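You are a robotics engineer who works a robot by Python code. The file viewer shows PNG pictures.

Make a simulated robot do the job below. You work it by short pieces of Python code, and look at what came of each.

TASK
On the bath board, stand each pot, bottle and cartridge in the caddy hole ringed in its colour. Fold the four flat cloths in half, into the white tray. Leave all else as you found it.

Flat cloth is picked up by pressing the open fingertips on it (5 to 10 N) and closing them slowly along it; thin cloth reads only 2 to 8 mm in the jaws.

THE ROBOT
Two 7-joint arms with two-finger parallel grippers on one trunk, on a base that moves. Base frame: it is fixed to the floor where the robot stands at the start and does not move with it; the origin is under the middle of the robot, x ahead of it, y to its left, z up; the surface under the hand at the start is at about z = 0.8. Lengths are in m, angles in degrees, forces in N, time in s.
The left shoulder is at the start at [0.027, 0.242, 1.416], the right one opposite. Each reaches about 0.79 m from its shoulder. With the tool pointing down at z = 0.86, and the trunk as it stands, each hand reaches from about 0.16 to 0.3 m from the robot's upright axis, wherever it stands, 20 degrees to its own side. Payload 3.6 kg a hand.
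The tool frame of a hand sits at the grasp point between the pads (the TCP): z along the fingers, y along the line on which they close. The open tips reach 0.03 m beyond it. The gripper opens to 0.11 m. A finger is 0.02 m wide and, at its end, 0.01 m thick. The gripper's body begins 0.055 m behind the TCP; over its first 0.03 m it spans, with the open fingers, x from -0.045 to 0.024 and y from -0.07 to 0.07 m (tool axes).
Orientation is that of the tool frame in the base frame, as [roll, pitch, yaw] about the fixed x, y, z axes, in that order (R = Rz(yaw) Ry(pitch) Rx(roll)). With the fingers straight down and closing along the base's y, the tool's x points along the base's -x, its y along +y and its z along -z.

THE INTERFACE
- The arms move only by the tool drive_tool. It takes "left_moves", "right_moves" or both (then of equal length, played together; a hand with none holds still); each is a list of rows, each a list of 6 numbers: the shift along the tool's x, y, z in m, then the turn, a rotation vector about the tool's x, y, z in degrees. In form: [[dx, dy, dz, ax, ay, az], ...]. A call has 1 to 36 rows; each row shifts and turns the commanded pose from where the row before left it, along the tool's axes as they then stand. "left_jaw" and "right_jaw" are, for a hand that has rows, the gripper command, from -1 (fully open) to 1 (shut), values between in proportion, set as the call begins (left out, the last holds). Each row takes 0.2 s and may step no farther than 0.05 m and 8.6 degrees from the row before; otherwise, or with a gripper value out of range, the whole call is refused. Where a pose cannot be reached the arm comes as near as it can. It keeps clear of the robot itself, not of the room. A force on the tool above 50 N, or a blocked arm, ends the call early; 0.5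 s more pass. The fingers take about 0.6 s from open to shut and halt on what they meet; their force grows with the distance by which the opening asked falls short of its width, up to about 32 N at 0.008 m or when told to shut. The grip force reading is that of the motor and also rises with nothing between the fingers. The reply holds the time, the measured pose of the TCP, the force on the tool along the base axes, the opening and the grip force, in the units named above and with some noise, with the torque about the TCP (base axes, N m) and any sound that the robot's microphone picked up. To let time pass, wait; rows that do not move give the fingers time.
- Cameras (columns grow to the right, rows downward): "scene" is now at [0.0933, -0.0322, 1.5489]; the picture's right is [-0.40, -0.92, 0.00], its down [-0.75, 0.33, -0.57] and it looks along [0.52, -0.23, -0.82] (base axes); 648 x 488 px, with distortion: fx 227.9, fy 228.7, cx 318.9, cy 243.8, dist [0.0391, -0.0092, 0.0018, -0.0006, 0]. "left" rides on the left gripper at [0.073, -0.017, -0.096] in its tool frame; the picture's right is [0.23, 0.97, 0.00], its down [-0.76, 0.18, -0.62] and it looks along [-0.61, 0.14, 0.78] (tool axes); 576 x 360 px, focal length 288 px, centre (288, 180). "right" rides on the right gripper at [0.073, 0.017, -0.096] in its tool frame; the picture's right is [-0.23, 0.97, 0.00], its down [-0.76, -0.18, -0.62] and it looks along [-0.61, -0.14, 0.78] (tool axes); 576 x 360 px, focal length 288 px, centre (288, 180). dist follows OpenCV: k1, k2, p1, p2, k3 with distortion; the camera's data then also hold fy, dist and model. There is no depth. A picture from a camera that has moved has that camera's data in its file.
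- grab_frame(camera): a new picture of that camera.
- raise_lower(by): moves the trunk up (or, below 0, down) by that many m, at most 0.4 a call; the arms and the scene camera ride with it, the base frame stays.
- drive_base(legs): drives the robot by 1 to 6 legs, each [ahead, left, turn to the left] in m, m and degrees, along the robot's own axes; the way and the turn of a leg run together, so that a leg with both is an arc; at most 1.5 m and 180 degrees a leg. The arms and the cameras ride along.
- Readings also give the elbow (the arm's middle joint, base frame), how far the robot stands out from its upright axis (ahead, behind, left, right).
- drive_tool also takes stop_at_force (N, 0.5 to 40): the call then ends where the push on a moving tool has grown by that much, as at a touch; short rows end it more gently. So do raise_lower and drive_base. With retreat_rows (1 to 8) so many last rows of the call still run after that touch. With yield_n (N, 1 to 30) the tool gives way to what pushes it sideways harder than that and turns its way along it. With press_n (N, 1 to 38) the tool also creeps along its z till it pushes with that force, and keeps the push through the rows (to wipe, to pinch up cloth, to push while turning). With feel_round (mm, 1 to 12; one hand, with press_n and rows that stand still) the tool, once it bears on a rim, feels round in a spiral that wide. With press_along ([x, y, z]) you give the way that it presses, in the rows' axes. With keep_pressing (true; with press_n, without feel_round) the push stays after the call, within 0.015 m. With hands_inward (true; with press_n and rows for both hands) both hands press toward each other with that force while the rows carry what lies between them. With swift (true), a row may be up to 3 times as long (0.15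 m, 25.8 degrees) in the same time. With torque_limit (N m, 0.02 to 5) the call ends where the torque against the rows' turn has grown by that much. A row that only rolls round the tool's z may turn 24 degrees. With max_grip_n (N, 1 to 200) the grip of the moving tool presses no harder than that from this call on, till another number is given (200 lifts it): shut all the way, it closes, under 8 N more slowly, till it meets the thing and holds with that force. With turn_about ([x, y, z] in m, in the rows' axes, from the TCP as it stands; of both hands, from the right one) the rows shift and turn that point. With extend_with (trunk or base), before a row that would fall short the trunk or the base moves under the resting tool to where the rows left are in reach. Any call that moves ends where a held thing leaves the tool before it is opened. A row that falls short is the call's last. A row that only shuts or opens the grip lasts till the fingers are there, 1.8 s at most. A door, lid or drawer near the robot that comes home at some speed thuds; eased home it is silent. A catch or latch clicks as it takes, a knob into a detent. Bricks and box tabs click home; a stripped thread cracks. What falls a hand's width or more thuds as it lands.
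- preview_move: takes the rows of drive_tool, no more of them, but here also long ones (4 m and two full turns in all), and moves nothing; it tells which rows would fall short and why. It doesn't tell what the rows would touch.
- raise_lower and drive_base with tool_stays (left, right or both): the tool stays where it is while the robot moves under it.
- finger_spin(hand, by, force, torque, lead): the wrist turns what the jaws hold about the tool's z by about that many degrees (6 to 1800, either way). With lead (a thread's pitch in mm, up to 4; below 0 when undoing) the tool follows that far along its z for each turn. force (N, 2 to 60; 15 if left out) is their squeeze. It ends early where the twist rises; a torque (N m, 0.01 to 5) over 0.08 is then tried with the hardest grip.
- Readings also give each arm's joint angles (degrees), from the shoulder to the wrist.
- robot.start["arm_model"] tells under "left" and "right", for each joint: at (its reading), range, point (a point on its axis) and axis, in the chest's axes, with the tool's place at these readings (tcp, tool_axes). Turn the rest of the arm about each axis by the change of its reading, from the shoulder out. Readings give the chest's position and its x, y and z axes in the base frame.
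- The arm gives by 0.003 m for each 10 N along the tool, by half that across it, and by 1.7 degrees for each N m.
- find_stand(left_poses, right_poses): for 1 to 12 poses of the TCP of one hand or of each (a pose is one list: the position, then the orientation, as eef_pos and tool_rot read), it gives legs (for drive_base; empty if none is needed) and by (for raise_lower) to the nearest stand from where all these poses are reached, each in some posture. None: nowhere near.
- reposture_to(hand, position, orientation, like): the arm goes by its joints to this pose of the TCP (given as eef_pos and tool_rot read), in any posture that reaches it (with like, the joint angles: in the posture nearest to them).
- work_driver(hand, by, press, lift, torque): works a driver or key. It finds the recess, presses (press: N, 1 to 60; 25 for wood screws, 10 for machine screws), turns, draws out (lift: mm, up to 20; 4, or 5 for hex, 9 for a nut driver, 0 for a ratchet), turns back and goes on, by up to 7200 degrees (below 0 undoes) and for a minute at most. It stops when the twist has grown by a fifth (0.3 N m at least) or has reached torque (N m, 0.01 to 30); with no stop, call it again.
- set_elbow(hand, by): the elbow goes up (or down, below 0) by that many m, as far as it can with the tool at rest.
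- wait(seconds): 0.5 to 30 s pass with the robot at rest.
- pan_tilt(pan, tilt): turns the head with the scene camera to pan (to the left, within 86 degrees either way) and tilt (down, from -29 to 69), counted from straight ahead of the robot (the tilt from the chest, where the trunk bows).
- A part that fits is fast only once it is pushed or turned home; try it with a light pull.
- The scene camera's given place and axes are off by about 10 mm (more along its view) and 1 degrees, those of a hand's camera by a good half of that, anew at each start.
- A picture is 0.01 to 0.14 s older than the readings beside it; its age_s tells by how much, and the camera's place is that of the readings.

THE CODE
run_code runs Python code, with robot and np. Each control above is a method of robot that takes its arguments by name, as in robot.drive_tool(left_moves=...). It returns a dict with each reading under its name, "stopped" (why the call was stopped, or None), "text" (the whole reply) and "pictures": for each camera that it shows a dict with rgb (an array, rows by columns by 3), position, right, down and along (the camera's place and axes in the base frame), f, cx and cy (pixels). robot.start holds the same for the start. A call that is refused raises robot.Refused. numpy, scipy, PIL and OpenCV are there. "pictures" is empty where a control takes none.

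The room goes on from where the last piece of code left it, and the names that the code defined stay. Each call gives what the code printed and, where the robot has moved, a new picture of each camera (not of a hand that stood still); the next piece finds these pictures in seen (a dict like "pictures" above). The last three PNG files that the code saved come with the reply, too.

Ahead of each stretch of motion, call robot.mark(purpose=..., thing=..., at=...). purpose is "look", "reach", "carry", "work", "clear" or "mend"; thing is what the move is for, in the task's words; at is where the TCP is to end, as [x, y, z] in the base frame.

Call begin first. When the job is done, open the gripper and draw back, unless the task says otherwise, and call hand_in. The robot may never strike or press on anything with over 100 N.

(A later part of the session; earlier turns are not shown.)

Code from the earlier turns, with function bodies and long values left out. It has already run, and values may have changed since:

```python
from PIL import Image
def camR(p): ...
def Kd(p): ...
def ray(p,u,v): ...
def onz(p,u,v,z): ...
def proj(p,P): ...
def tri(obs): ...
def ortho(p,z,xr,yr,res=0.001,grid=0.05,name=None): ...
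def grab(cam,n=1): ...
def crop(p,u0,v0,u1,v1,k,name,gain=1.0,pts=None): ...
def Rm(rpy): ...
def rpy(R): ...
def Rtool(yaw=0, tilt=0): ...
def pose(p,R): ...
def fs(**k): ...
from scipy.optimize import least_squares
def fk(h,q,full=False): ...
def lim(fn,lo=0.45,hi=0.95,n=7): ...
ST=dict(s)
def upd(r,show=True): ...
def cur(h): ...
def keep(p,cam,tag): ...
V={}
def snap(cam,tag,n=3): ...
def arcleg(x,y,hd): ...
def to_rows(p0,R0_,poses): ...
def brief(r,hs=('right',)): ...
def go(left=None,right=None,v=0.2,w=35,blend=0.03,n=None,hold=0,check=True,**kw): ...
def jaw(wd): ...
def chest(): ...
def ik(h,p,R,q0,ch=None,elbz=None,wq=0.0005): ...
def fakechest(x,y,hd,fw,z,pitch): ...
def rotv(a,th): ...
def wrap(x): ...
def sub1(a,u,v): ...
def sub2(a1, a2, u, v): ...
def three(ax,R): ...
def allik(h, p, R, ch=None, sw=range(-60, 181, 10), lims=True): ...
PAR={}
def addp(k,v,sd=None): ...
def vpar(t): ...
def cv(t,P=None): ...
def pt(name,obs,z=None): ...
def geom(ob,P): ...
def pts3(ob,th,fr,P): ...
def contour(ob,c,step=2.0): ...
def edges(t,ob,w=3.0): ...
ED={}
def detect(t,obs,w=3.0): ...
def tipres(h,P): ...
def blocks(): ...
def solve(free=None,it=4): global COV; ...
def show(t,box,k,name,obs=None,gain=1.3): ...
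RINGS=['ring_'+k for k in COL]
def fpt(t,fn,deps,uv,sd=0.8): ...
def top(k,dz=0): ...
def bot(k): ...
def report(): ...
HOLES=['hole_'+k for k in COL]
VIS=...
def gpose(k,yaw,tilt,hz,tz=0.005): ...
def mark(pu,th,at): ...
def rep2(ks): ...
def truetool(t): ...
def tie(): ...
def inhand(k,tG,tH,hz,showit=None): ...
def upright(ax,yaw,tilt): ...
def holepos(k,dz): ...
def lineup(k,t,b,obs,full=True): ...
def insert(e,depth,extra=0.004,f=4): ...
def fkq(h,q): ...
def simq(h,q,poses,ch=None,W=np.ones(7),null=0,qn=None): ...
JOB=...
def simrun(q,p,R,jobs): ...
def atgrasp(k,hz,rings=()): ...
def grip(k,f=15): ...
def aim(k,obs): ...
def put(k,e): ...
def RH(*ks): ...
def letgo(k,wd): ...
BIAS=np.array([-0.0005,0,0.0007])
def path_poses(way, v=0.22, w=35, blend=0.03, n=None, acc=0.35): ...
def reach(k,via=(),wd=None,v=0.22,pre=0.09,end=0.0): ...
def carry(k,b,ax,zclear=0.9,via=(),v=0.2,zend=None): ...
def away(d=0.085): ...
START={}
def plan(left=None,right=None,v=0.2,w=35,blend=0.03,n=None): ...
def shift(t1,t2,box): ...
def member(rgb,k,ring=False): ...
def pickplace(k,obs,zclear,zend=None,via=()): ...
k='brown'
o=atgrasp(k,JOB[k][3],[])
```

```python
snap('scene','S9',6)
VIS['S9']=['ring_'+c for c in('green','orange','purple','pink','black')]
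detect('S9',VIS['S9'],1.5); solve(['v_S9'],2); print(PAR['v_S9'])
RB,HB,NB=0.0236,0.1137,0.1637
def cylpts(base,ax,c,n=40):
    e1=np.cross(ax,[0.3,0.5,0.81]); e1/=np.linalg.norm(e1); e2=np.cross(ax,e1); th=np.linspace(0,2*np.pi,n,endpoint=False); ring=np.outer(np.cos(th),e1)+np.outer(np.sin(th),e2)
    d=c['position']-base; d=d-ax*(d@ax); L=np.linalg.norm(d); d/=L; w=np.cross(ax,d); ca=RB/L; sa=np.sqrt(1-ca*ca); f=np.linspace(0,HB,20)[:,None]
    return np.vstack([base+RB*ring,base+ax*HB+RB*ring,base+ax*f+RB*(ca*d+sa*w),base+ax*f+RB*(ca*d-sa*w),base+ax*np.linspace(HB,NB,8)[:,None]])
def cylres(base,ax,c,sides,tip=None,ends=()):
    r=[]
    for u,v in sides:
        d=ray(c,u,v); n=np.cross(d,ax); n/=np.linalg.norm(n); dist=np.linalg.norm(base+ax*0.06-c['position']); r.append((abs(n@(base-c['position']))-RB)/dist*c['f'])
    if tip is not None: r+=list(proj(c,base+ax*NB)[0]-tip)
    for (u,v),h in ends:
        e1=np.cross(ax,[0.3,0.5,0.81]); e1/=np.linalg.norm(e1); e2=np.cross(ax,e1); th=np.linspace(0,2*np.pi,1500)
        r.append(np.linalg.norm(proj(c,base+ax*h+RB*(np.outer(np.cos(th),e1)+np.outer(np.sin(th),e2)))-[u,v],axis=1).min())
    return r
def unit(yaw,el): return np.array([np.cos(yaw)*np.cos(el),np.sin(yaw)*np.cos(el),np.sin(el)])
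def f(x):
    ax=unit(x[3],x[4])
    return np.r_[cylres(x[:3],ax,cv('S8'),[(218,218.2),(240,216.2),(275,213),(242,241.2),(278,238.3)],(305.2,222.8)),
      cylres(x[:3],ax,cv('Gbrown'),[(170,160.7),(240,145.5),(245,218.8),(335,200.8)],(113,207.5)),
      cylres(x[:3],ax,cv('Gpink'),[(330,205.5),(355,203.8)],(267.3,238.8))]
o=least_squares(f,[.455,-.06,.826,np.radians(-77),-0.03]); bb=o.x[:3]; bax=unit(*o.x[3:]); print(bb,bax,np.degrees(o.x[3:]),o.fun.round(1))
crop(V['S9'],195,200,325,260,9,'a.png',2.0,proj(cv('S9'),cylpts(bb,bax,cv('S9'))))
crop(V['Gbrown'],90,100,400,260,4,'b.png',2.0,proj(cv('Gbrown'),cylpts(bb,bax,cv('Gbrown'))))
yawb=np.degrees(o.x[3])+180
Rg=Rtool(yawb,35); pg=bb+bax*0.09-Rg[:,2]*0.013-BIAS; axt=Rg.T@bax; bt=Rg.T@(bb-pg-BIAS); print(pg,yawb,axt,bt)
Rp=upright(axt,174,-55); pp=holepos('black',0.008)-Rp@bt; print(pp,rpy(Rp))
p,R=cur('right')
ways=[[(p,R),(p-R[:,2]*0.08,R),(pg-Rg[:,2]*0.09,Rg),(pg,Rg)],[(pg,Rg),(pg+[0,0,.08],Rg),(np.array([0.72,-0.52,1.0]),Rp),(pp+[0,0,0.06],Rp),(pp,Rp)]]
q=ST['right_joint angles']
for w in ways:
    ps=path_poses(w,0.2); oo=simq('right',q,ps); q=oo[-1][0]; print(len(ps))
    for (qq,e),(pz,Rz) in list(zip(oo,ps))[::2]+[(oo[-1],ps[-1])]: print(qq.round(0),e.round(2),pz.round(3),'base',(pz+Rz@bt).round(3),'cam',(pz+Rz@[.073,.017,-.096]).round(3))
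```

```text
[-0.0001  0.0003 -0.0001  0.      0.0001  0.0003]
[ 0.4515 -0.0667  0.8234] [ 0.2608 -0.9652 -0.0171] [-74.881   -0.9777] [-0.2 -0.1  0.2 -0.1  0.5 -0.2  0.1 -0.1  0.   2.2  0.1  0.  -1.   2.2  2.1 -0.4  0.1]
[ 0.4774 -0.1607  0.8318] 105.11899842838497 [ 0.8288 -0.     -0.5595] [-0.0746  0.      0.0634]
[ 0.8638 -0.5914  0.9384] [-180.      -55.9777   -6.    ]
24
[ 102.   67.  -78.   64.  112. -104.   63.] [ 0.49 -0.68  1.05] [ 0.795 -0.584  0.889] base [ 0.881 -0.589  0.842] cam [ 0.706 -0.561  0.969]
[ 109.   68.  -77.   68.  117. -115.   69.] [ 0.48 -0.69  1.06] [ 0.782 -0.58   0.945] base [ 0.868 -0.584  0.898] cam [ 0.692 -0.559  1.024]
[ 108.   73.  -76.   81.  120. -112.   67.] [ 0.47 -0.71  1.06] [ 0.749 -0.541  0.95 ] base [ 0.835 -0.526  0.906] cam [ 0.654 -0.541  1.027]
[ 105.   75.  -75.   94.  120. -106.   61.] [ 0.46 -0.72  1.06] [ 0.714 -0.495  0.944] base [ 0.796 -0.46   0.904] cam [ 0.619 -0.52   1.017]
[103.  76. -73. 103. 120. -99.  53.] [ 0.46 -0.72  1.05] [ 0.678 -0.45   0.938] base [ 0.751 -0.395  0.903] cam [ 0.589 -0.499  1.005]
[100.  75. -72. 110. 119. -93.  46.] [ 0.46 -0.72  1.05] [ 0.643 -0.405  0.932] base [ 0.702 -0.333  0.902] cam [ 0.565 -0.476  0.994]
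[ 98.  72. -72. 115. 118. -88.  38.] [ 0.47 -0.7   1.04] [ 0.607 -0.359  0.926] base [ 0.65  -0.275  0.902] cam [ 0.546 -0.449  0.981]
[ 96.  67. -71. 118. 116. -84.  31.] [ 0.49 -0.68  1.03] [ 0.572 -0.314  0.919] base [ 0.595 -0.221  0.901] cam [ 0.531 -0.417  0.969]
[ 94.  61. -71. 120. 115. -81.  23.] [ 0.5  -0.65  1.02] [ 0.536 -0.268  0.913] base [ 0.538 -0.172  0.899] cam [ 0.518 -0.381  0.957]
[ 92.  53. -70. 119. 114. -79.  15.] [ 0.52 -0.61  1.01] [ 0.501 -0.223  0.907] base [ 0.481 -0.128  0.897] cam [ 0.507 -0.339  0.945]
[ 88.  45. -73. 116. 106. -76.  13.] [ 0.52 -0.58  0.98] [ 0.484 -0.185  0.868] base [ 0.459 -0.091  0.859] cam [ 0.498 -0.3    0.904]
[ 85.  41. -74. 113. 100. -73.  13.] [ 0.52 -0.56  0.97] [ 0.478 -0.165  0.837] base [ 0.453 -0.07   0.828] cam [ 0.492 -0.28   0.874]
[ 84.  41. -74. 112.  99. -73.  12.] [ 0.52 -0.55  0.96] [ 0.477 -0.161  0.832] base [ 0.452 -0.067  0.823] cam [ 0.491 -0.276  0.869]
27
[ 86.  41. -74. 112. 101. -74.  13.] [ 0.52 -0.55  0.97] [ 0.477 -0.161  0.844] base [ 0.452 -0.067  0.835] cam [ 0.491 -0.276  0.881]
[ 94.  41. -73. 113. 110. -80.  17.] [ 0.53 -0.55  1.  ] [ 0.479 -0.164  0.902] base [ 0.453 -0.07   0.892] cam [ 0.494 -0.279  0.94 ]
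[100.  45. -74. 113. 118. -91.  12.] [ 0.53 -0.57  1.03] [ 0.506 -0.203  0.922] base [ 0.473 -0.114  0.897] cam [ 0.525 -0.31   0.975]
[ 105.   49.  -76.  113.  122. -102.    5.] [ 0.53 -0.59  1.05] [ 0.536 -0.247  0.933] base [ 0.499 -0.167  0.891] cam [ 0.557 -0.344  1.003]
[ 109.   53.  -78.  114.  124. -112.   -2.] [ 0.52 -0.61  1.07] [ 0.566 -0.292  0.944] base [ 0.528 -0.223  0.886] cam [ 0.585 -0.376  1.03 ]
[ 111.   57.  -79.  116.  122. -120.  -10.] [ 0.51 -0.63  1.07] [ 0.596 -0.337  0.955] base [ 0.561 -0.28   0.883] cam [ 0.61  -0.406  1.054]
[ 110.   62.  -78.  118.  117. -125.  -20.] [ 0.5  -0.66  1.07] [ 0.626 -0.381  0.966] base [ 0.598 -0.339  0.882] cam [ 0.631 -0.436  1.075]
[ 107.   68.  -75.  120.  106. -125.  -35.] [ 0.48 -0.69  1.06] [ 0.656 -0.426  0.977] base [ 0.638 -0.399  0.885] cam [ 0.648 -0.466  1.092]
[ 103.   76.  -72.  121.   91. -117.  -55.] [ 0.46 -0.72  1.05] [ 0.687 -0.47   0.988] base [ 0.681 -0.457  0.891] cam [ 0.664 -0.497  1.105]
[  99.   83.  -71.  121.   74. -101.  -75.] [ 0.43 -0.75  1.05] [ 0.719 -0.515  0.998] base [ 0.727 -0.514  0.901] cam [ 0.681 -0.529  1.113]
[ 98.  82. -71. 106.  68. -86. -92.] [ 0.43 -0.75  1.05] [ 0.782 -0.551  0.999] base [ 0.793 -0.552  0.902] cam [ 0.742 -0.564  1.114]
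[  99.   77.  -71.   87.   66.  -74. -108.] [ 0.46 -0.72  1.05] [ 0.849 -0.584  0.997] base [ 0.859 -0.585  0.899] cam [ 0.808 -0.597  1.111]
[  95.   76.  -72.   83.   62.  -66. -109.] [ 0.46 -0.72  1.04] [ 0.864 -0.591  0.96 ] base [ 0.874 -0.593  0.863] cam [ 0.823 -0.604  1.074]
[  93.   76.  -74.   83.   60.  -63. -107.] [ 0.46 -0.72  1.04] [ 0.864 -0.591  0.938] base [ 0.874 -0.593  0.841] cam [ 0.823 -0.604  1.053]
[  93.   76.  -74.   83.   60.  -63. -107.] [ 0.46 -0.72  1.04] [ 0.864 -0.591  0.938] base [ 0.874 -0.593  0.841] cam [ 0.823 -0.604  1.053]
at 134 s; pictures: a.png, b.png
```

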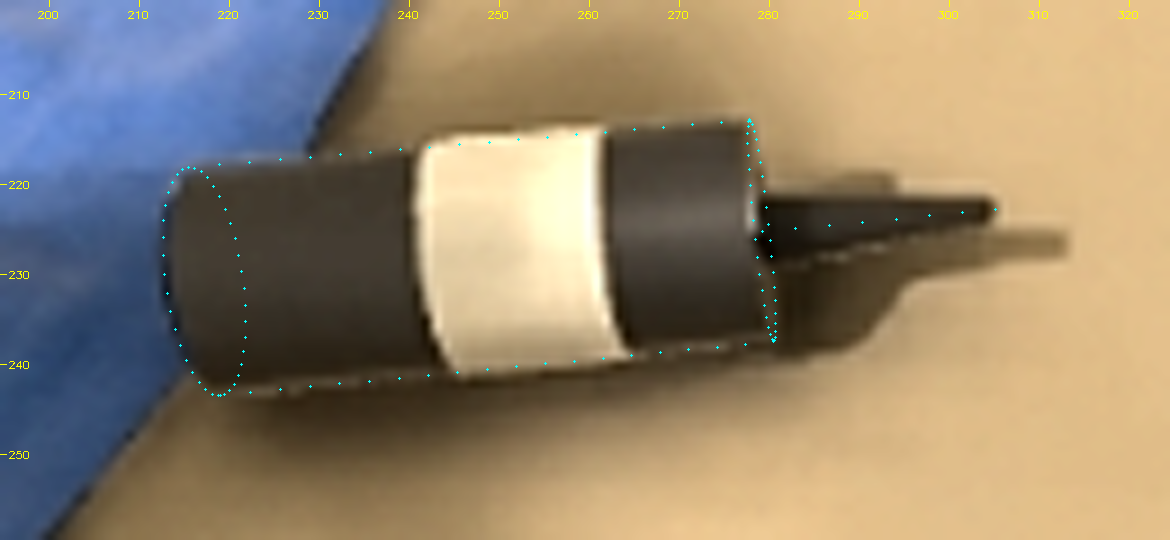

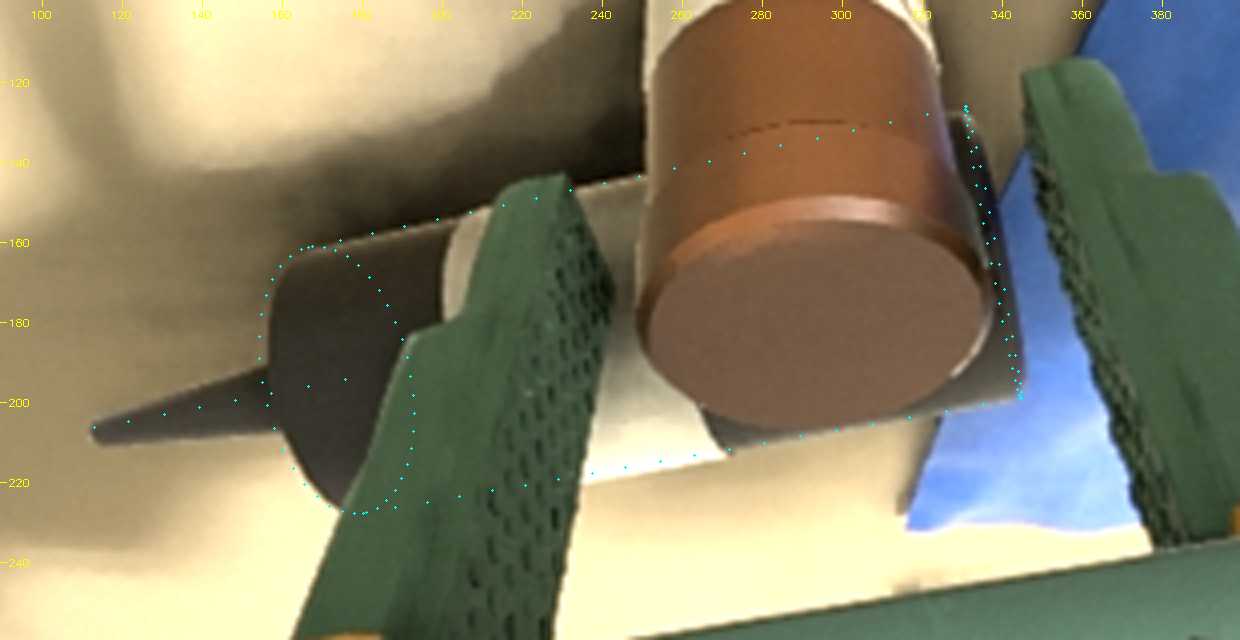

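```python
letgo('brown',0.057)
Rg=Rtool(yawb,35); pg=bb+bax*0.09-Rg[:,2]*0.017+[0,0,0.0005]
mark('mend','black cartridge',pg)
a=away(0.085)
r=go(right=[a,(pg-Rg[:,2]*0.10,Rg)],v=0.22,w=40,blend=0.03)
snap('right','Ablack'); vpar('Ablack')
crop(V['Ablack'],100,0,480,260,3,'a.png',1.6,proj(cv('Ablack'),cylpts(bb,bax,cv('Ablack'))))
```

```text
t 134.2 stopped: None
right [0.7975, -0.5847, 0.8777] [-179.9, 11.6, 176.2] F [0.1, 0.1, -0.4] T [-0.01, -0.01, 0.0] open 0.0566 0.0 elb [0.4878, -0.6811, 1.043] q [100.7, 66.9, -77.9, 63.0, 110.9, -102.2, 61.4]
  > right joints allow a turn about the tool's z of: [110.0, -230.0]
t 138.9 stopped: None
right [0.4928, -0.2173, 0.9185] [-179.9, 35.3, -74.8] F [0.1, -0.3, -0.6] T [0.08, 0.0, -0.08] open 0.0566 0.0 elb [0.5181, -0.606, 1.0111] q [92.9, 51.4, -69.0, 118.7, 116.1, -80.6, 12.8]
  > right joints allow a turn about the tool's z of: [170.0, -220.0]
at 139 s; pictures: scene, right, a.png
```

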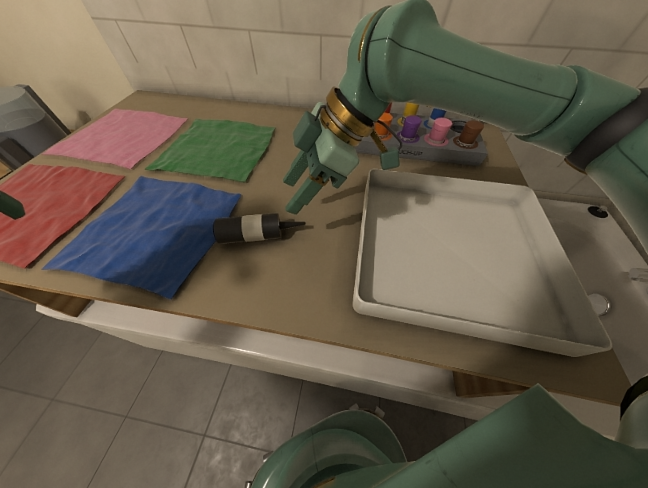

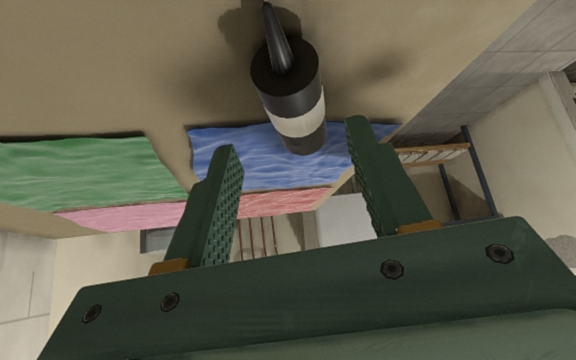

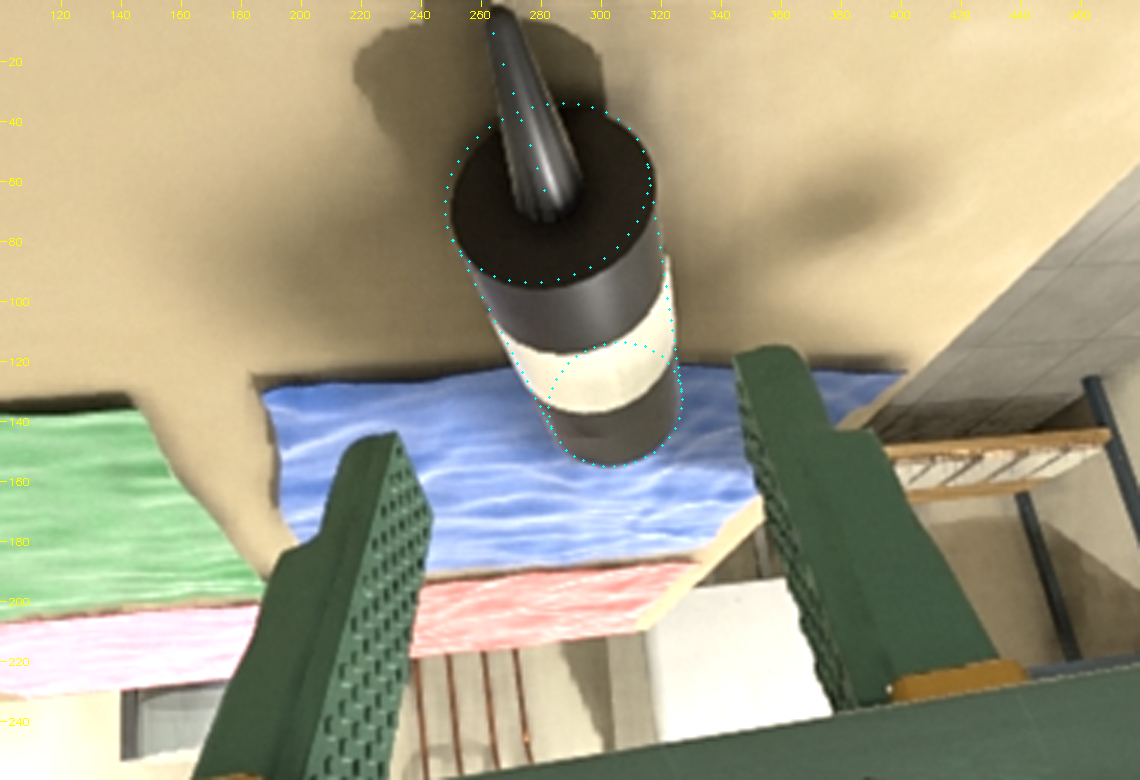

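```python
mark('mend','black cartridge',pg)
r=go(right=[(pg-Rg[:,2]*0.015,Rg)],v=0.08,right_jaw=jaw(0.075))
r=go(right=[(pg,Rg)],v=0.025,stop_at_force=3)
snap('right','Gblack2'); vpar('Gblack2')
crop(V['Gblack2'],100,0,480,260,3,'a.png',1.6,proj(cv('Gblack2'),cylpts(bb,bax,cv('Gblack2'))))
assert r['stopped'] is None
r=upd(robot.drive_tool(right_moves=[[0]*6],right_jaw=1,max_grip_n=26),False); brief(r)
snap('right','Hblack2',2)
crop(V['Hblack2'],100,0,480,260,3,'b.png',1.6)
```

```text
t 140.5 stopped: None
right [0.4803, -0.1718, 0.8481] [179.9, 34.6, -74.9] F [0.0, -0.2, -0.6] T [0.06, -0.01, -0.07] open 0.0746 0.3 elb [0.52, -0.564, 0.97] q [85.5, 42.6, -73.0, 113.7, 102.5, -75.3, 13.1]
  > right joints allow a turn about the tool's z of: [160.0, -190.0]
t 141.7 stopped: None
right [0.4771, -0.1634, 0.8364] [179.9, 35.1, -74.8] F [-0.1, -0.2, -0.5] T [0.05, -0.03, -0.08] open 0.0746 0.1 elb [0.5179, -0.5568, 0.9621] q [84.0, 41.1, -73.4, 112.7, 100.0, -73.9, 12.7]
  > right joints allow a turn about the tool's z of: [160.0, -190.0]
t 142.9 stopped: None
right [0.4773, -0.163, 0.8368] [179.8, 35.1, -75.1] F [0.6, 1.7, 0.9] T [0.06, -0.04, -0.13] open 0.0469 24.9 elb [0.5181, -0.5561, 0.9621] q [84.0, 41.0, -73.4, 112.6, 100.1, -73.9, 12.9]
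  > right joints allow a turn about the tool's z of: [160.0, -190.0]
at 143 s; pictures: scene, right, a.png, b.png
```

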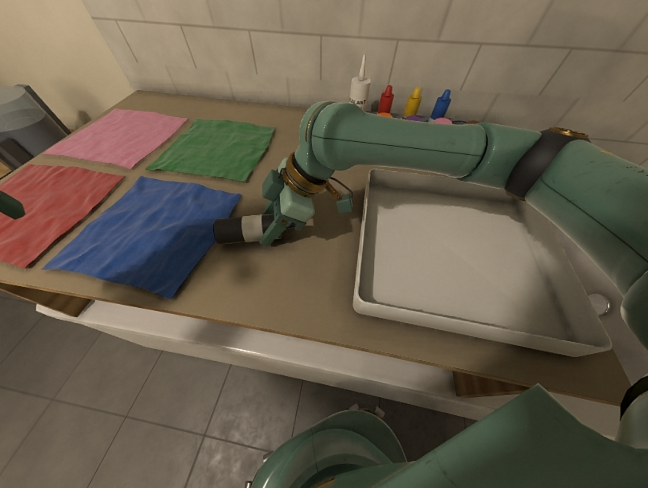

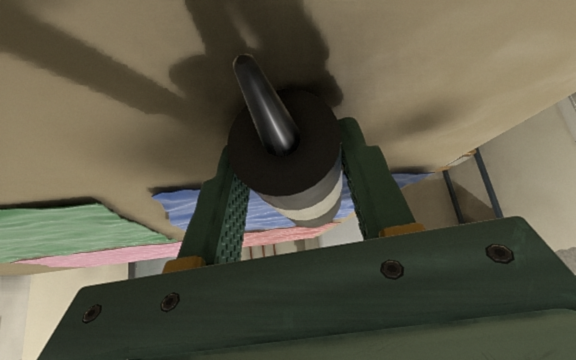

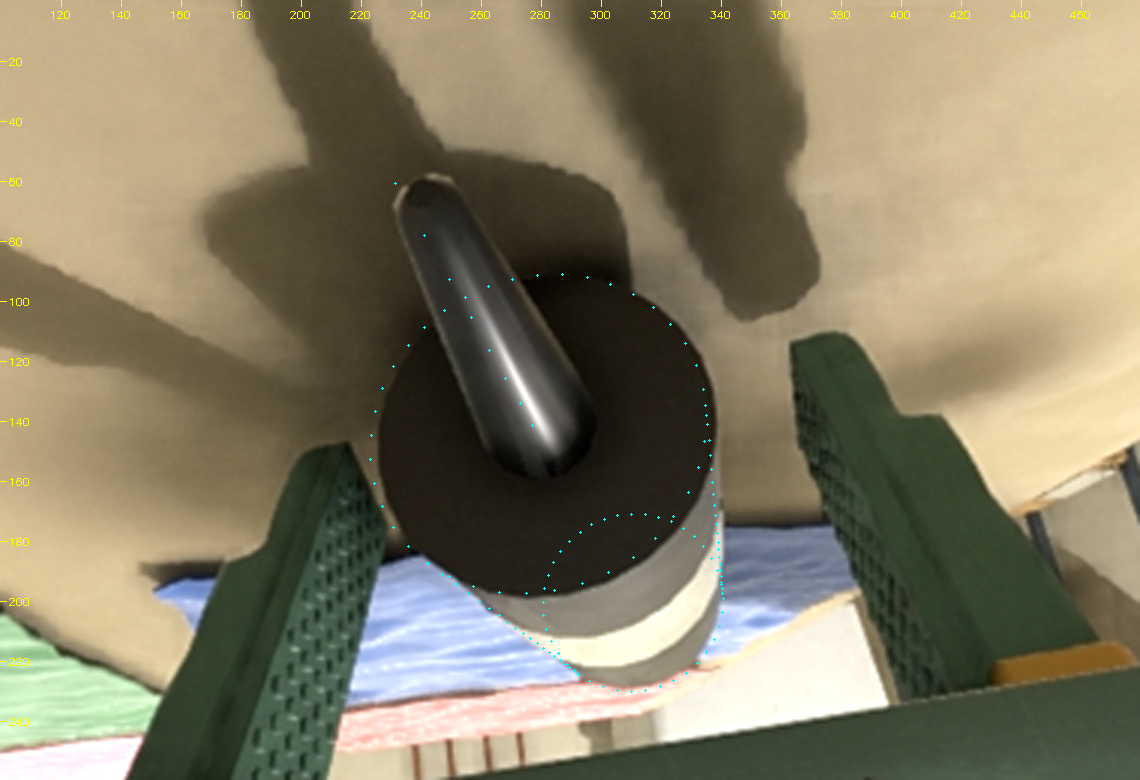

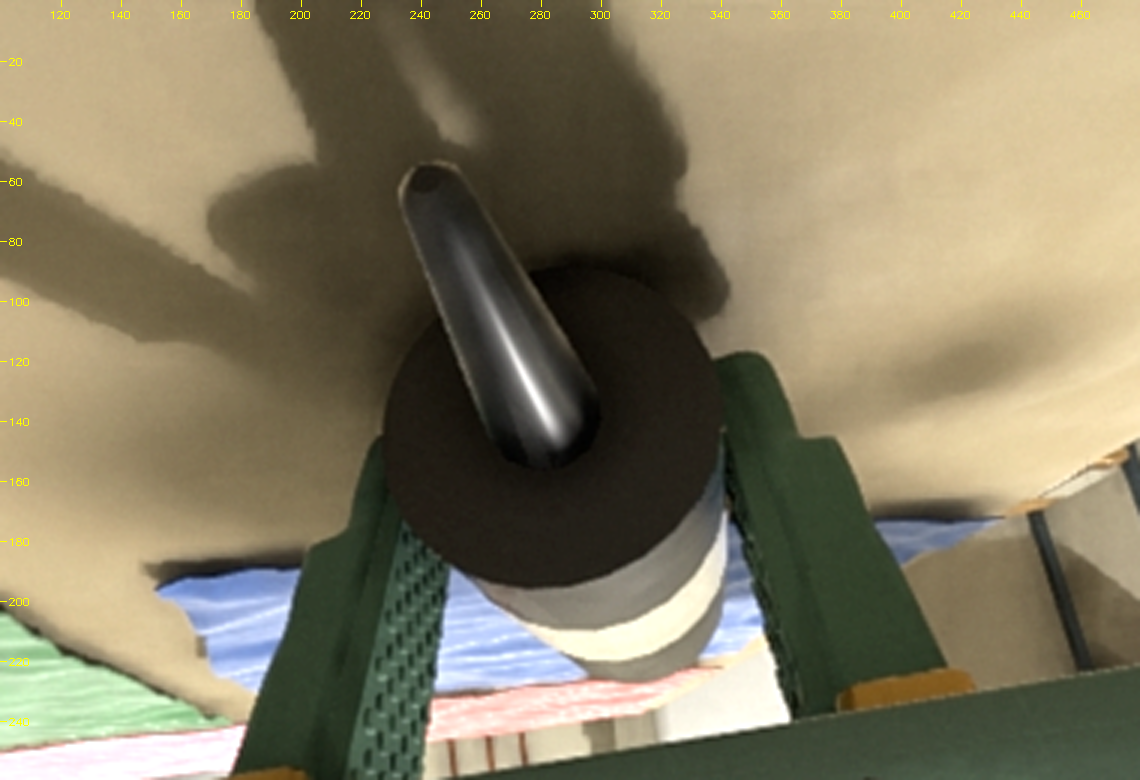

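```python
p0,R0t=V['Gblack2']['tcp']; bt=R0t.T@(bb-p0); axt=R0t.T@bax; bt[1]=0; axt[1]=0; print(bt,axt)
Rp=upright(axt,174,-55); pp=holepos('black',0.008)-Rp@bt
mark('mend','black cartridge',pp+[0,0,0.045])
START['right']=(p0,R0t)
r=go(right=[(p0+[0,0,.095],R0t,0.1),(np.array([0.74,-0.54,1.012]),Rp),(pp+[-0.002,0,0.075],Rp,0.06),(pp+[0,0,0.04],Rp)],v=0.2,w=38,blend=[0.03,0.04,0.015])
snap('right','Pblack'); vpar('Pblack'); snap('scene','S10',4)
p,R=cur('right')
crop(V['Pblack'],100,0,480,260,3,'a.png',1.6,proj(cv('Pblack'),cylpts(p+R@bt,R@axt,cv('Pblack'))))
show('Pblack',(0,0,576,280),2,'b.png',RINGS+HOLES)
```

```text
[-0.0744  0.      0.0682] [ 0.8278  0.     -0.561 ]
t 148.6 stopped: None
right [0.8581, -0.5928, 0.9799] [-180.0, -55.7, -6.2] F [0.0, 0.4, -2.1] T [0.0, -0.03, -0.04] open 0.0468 24.3 elb [0.4562, -0.7228, 1.0419] q [94.4, 76.3, -68.3, 83.9, 64.7, -70.2, -109.4]
  > right joints allow a turn about the tool's z of: [280.0, -60.0]
at 149 s; pictures: scene, right, a.png, b.png
```

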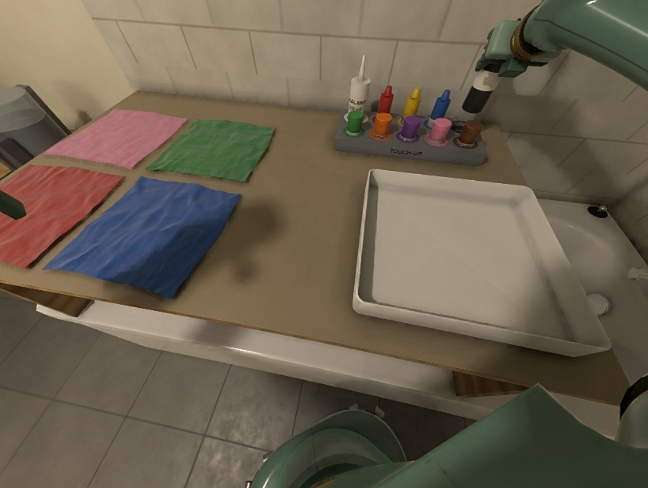

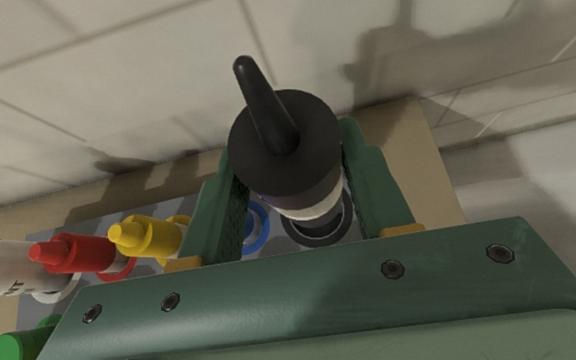

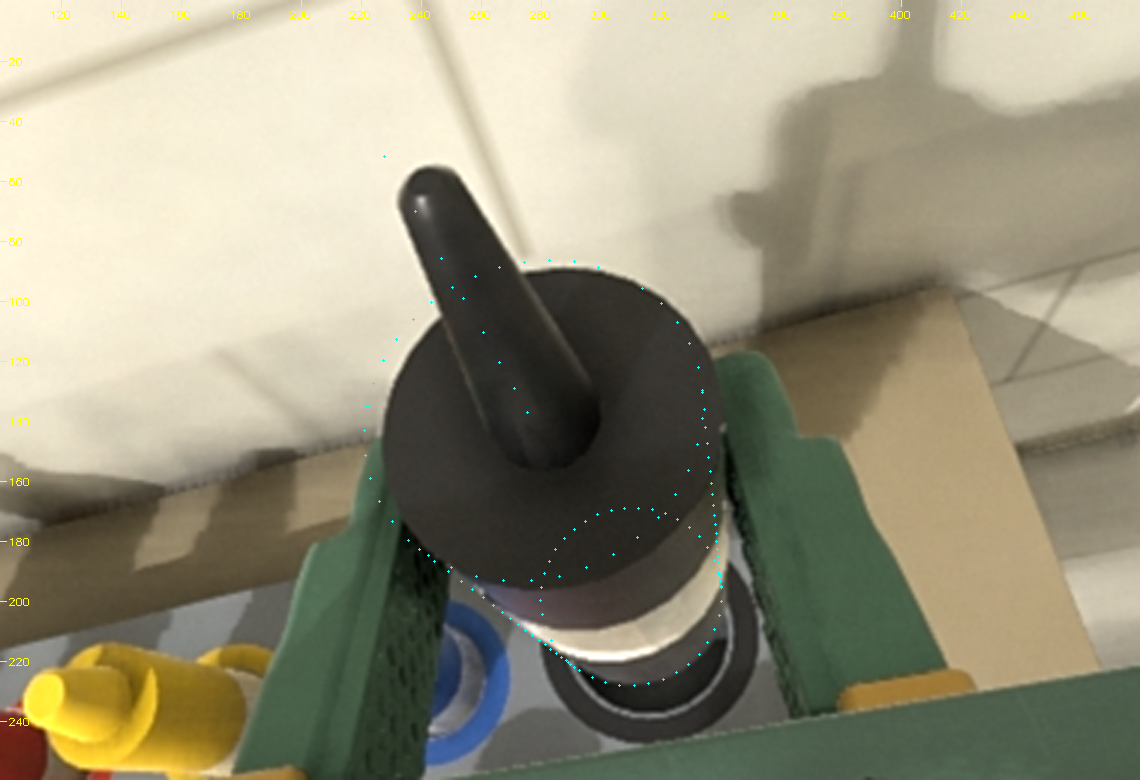

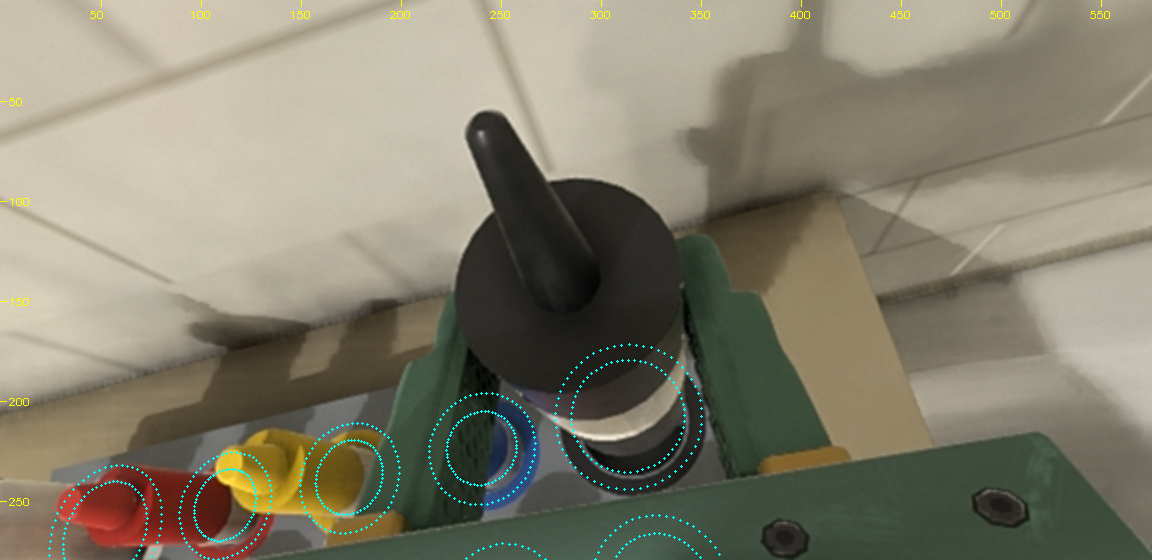

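```python
t='Pblack'; obs=['ring_black','hole_black','ring_blue','ring_red','ring_yellow']
PAR['v_'+t][:3]=[0.002,0.0015,0]
for w in(3,2,1.5): detect(t,obs,w); solve(['v_'+t],2)
print(PAR['v_'+t]); c=cv(t); pT,RT=truetool(t)
def px(X,Y): return (100+X/3-.5,Y/3-.5)
sh=[px(384,430),px(405,360),px(570,268),px(660,298),px(712,368),px(722,430),px(670,525),px(560,588),px(480,578),px(410,520)]
bs=[px(600,680),px(635,686),px(670,678),px(700,655)]
def f(x):
    ax=np.array([x[3],x[4],1.]); ax/=np.linalg.norm(ax)
    b0=pT+RT@bt
    return np.r_[cylres(x[:3],ax,c,[],None,[(q,HB) for q in sh]+[(q,0) for q in bs]),(x[2]-b0[2])/0.002,(RT[:,1]@ax)/0.01]
o=least_squares(f,np.r_[pT+RT@bt+[0,-0.0005,0],0,0.01],diff_step=None,x_scale=[.001,.001,.001,.01,.01],jac='3-point'); 
from scipy.optimize import minimize
o2=minimize(lambda y:(f(y*[.001,.001,.001,.01,.01])**2).sum(),o.x/[.001,.001,.001,.01,.01],method='Nelder-Mead',options=dict(maxfev=900,initial_simplex=np.vstack([o.x/[.001,.001,.001,.01,.01],o.x/[.001,.001,.001,.01,.01]+np.eye(5)])))
x=o2.x*[.001,.001,.001,.01,.01]; print(x,f(x).round(1),'prior',pT+RT@bt,RT@axt)
ax=np.array([x[3],x[4],1.]); ax/=np.linalg.norm(ax)
print('to hole',holepos('black',0)-x[:3])
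show(t,(200,40,400,260),5,'a.png',RINGS+HOLES,1.8)
crop(V[t],200,40,400,260,5,'b.png',1.8,proj(c,cylpts(x[:3],ax,c)))
VIS['S10']=VIS['S9']; detect('S10',VIS['S10'],1.5); solve(['v_S10'],2)
crop(V['S10'],430,50,520,150,10,'c.png',2,proj(cv('S10'),cylpts(x[:3],ax,cv('S10'))))
```

```text
[ 0.0028  0.0009  0.0017  0.0007 -0.002   0.0002]
[ 0.8757 -0.5944  0.8799 -0.0066 -0.0091] [ 0.2  0.1  0.   0.3  0.3  0.9  1.3  0.9  0.4  0.9  0.4  0.2  0.1  0.7 -1.   0.9] prior [ 0.8757 -0.5933  0.8819] [ 0.0011 -0.001   1.    ]
to hole [-0.0012  0.0018 -0.0468]
at 149 s; pictures: a.png, b.png, c.png
```

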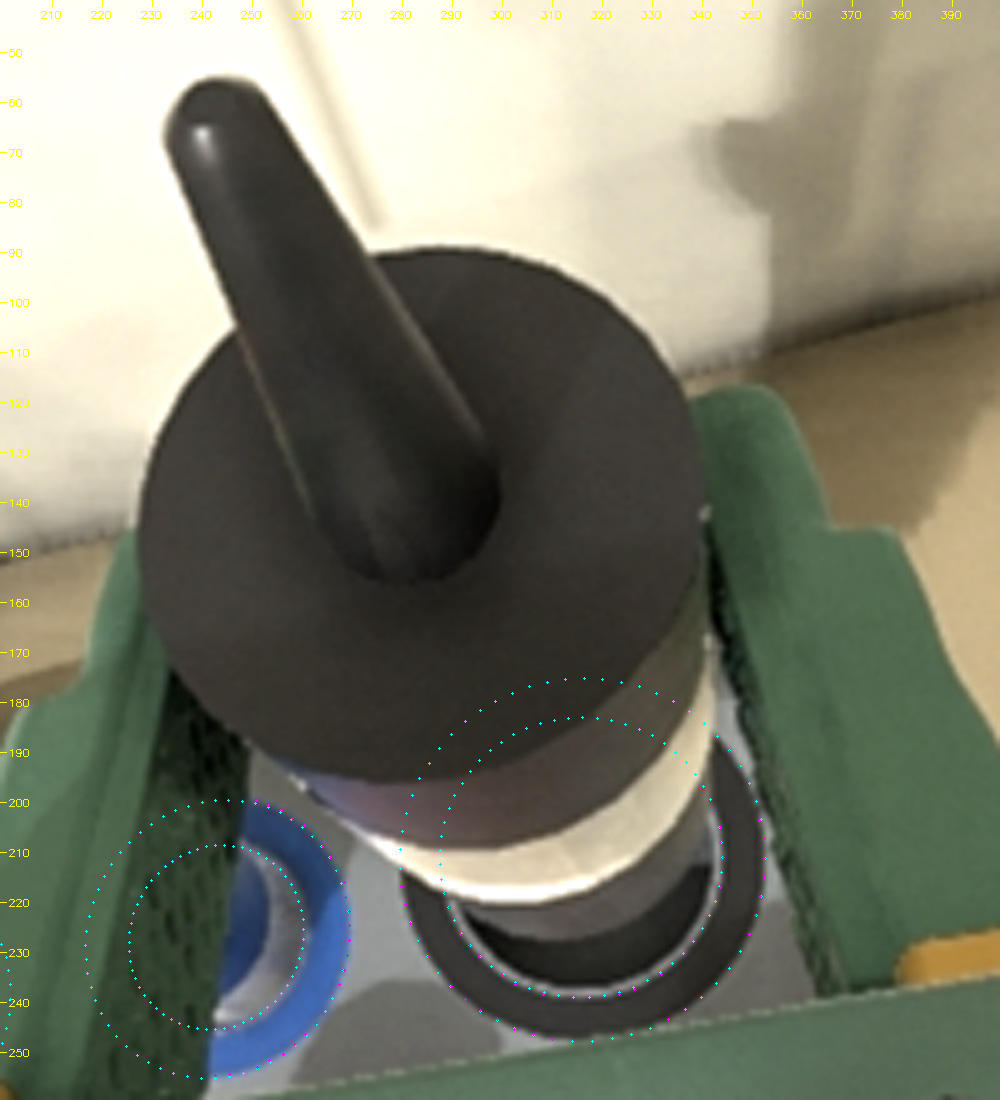

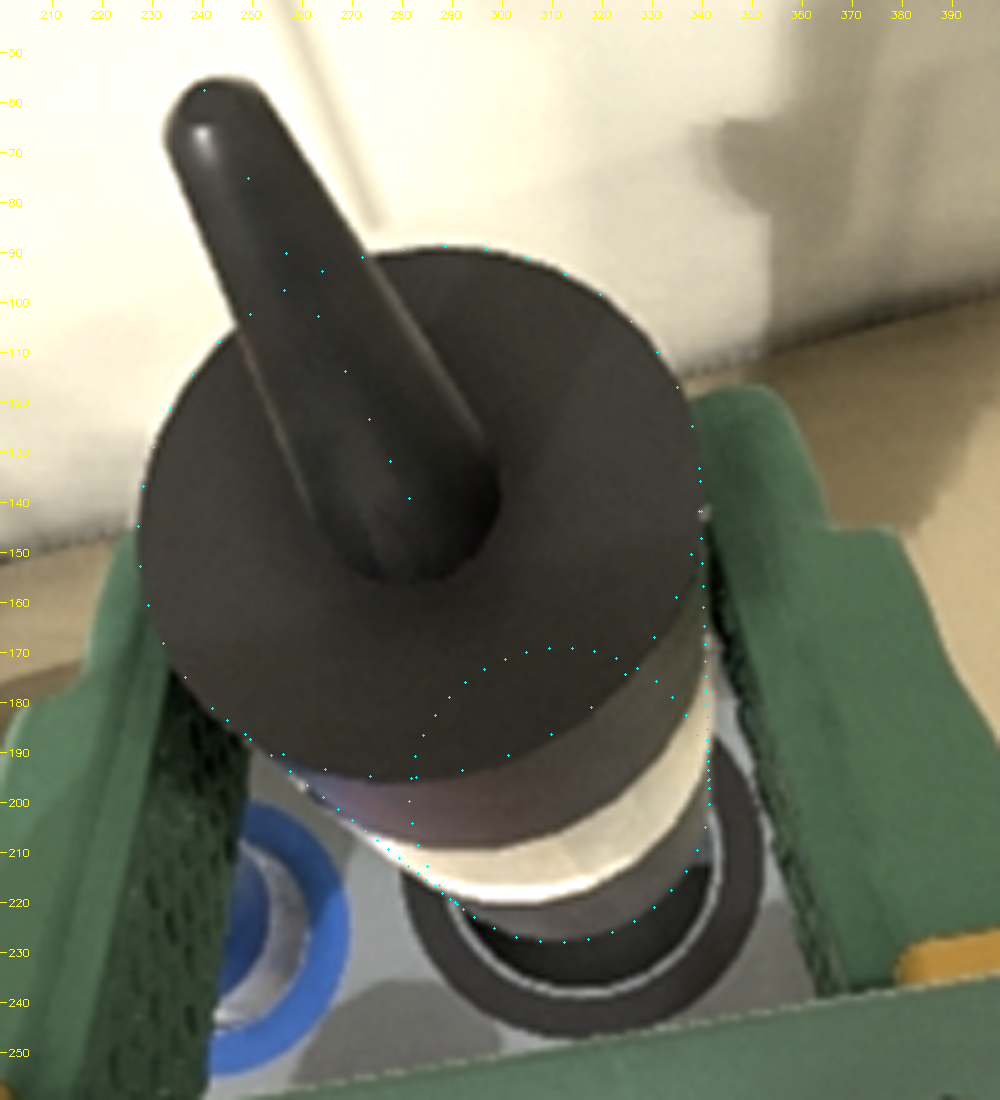

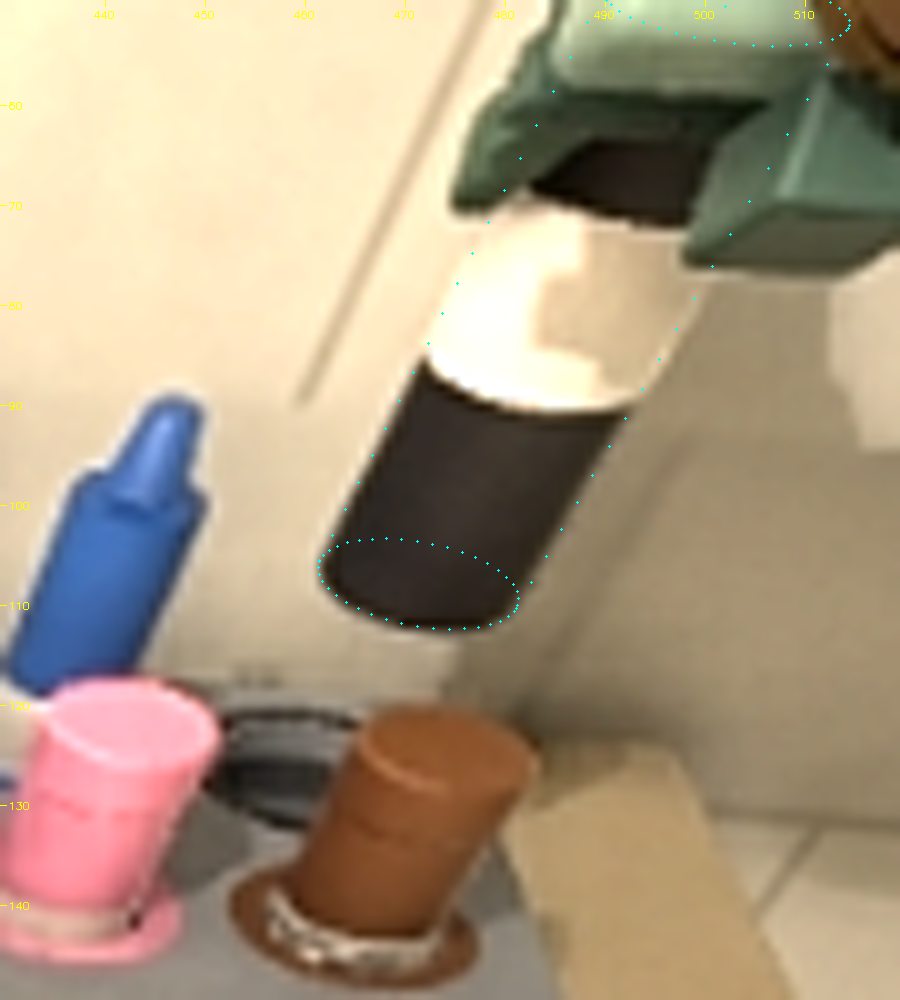

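```python
e=holepos('black',0)-x[:3]; p,R=cur('right')
mark('mend','black cartridge',p+e-[0,0,0.024])
tgt=p+e+[0,0,0.008]
r=go(right=[(tgt,R)],v=0.07)
e2=(p+e)-cur('right')[0]; print(e2)
d=insert(e2,0.024,0.006,3)
```

```text
t 149.8 stopped: None
right [0.8567, -0.5913, 0.9412] [-179.9, -55.7, -6.3] F [0.2, 0.3, -2.1] T [0.0, -0.03, -0.04] open 0.0468 24.0 elb [0.4529, -0.726, 1.0339] q [89.8, 76.8, -69.9, 84.8, 60.0, -65.1, -105.8]
  > right joints allow a turn about the tool's z of: [280.0, -70.0]
[ 0.0002  0.0003 -0.0081]
t 152.9 stopped: stopped in row 13 (right hand): the force on the tool changed by as much as was asked; the commanded pose now lies on the row's line, as far along as the tool got
right [0.8569, -0.5907, 0.9092] [-179.9, -55.7, -6.3] F [0.2, 0.7, -0.4] T [-0.02, -0.04, -0.08] open 0.0468 24.5 elb [0.4528, -0.7251, 1.027] q [86.1, 76.4, -71.1, 84.3, 55.8, -60.9, -103.0]
  > right joints allow a turn about the tool's z of: [280.0, -70.0]
  > stopped in row 13 (right hand): the force on the tool changed by as much as was asked; the commanded pose now lies on the row's line, as far along as the tool got
depth in hole 0.0239
at 153 s; pictures: scene, right
```

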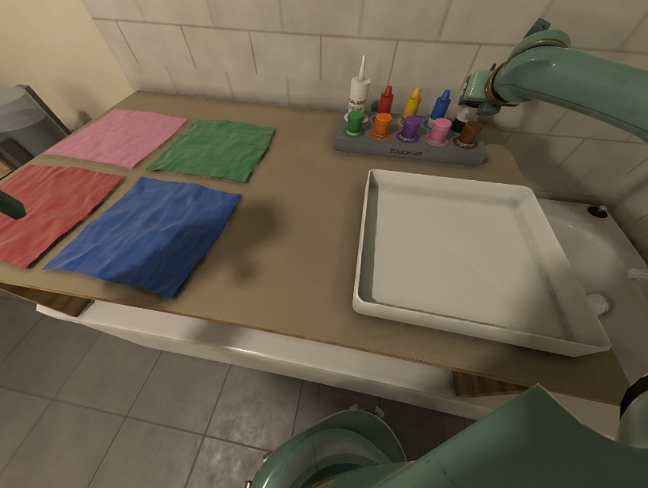

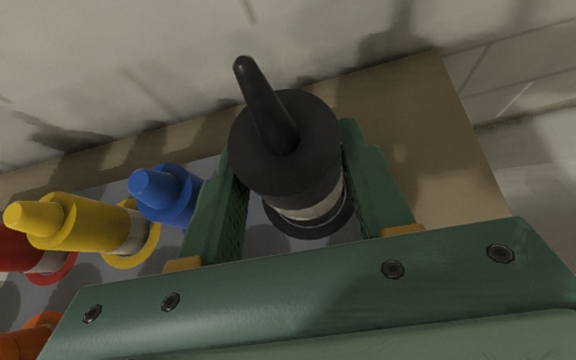

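```python
ortho(cv('S4'),0.803,(0.25,1.05),(-0.15,0.6),0.0007,name='a.png')
ortho(cv('S9'),0.803,(0.25,1.05),(-0.15,0.6),0.0007,name='b.png')
A=ortho(cv('S4'),0.845,(0.25,0.75),(-0.75,-0.25),0.0008); B=ortho(cv('S9'),0.845,(0.25,0.75),(-0.75,-0.25),0.0008)
Image.fromarray(np.hstack([A,B])).save('c.png')
```

```text
at 153 s; pictures: a.png, b.png, c.png
```

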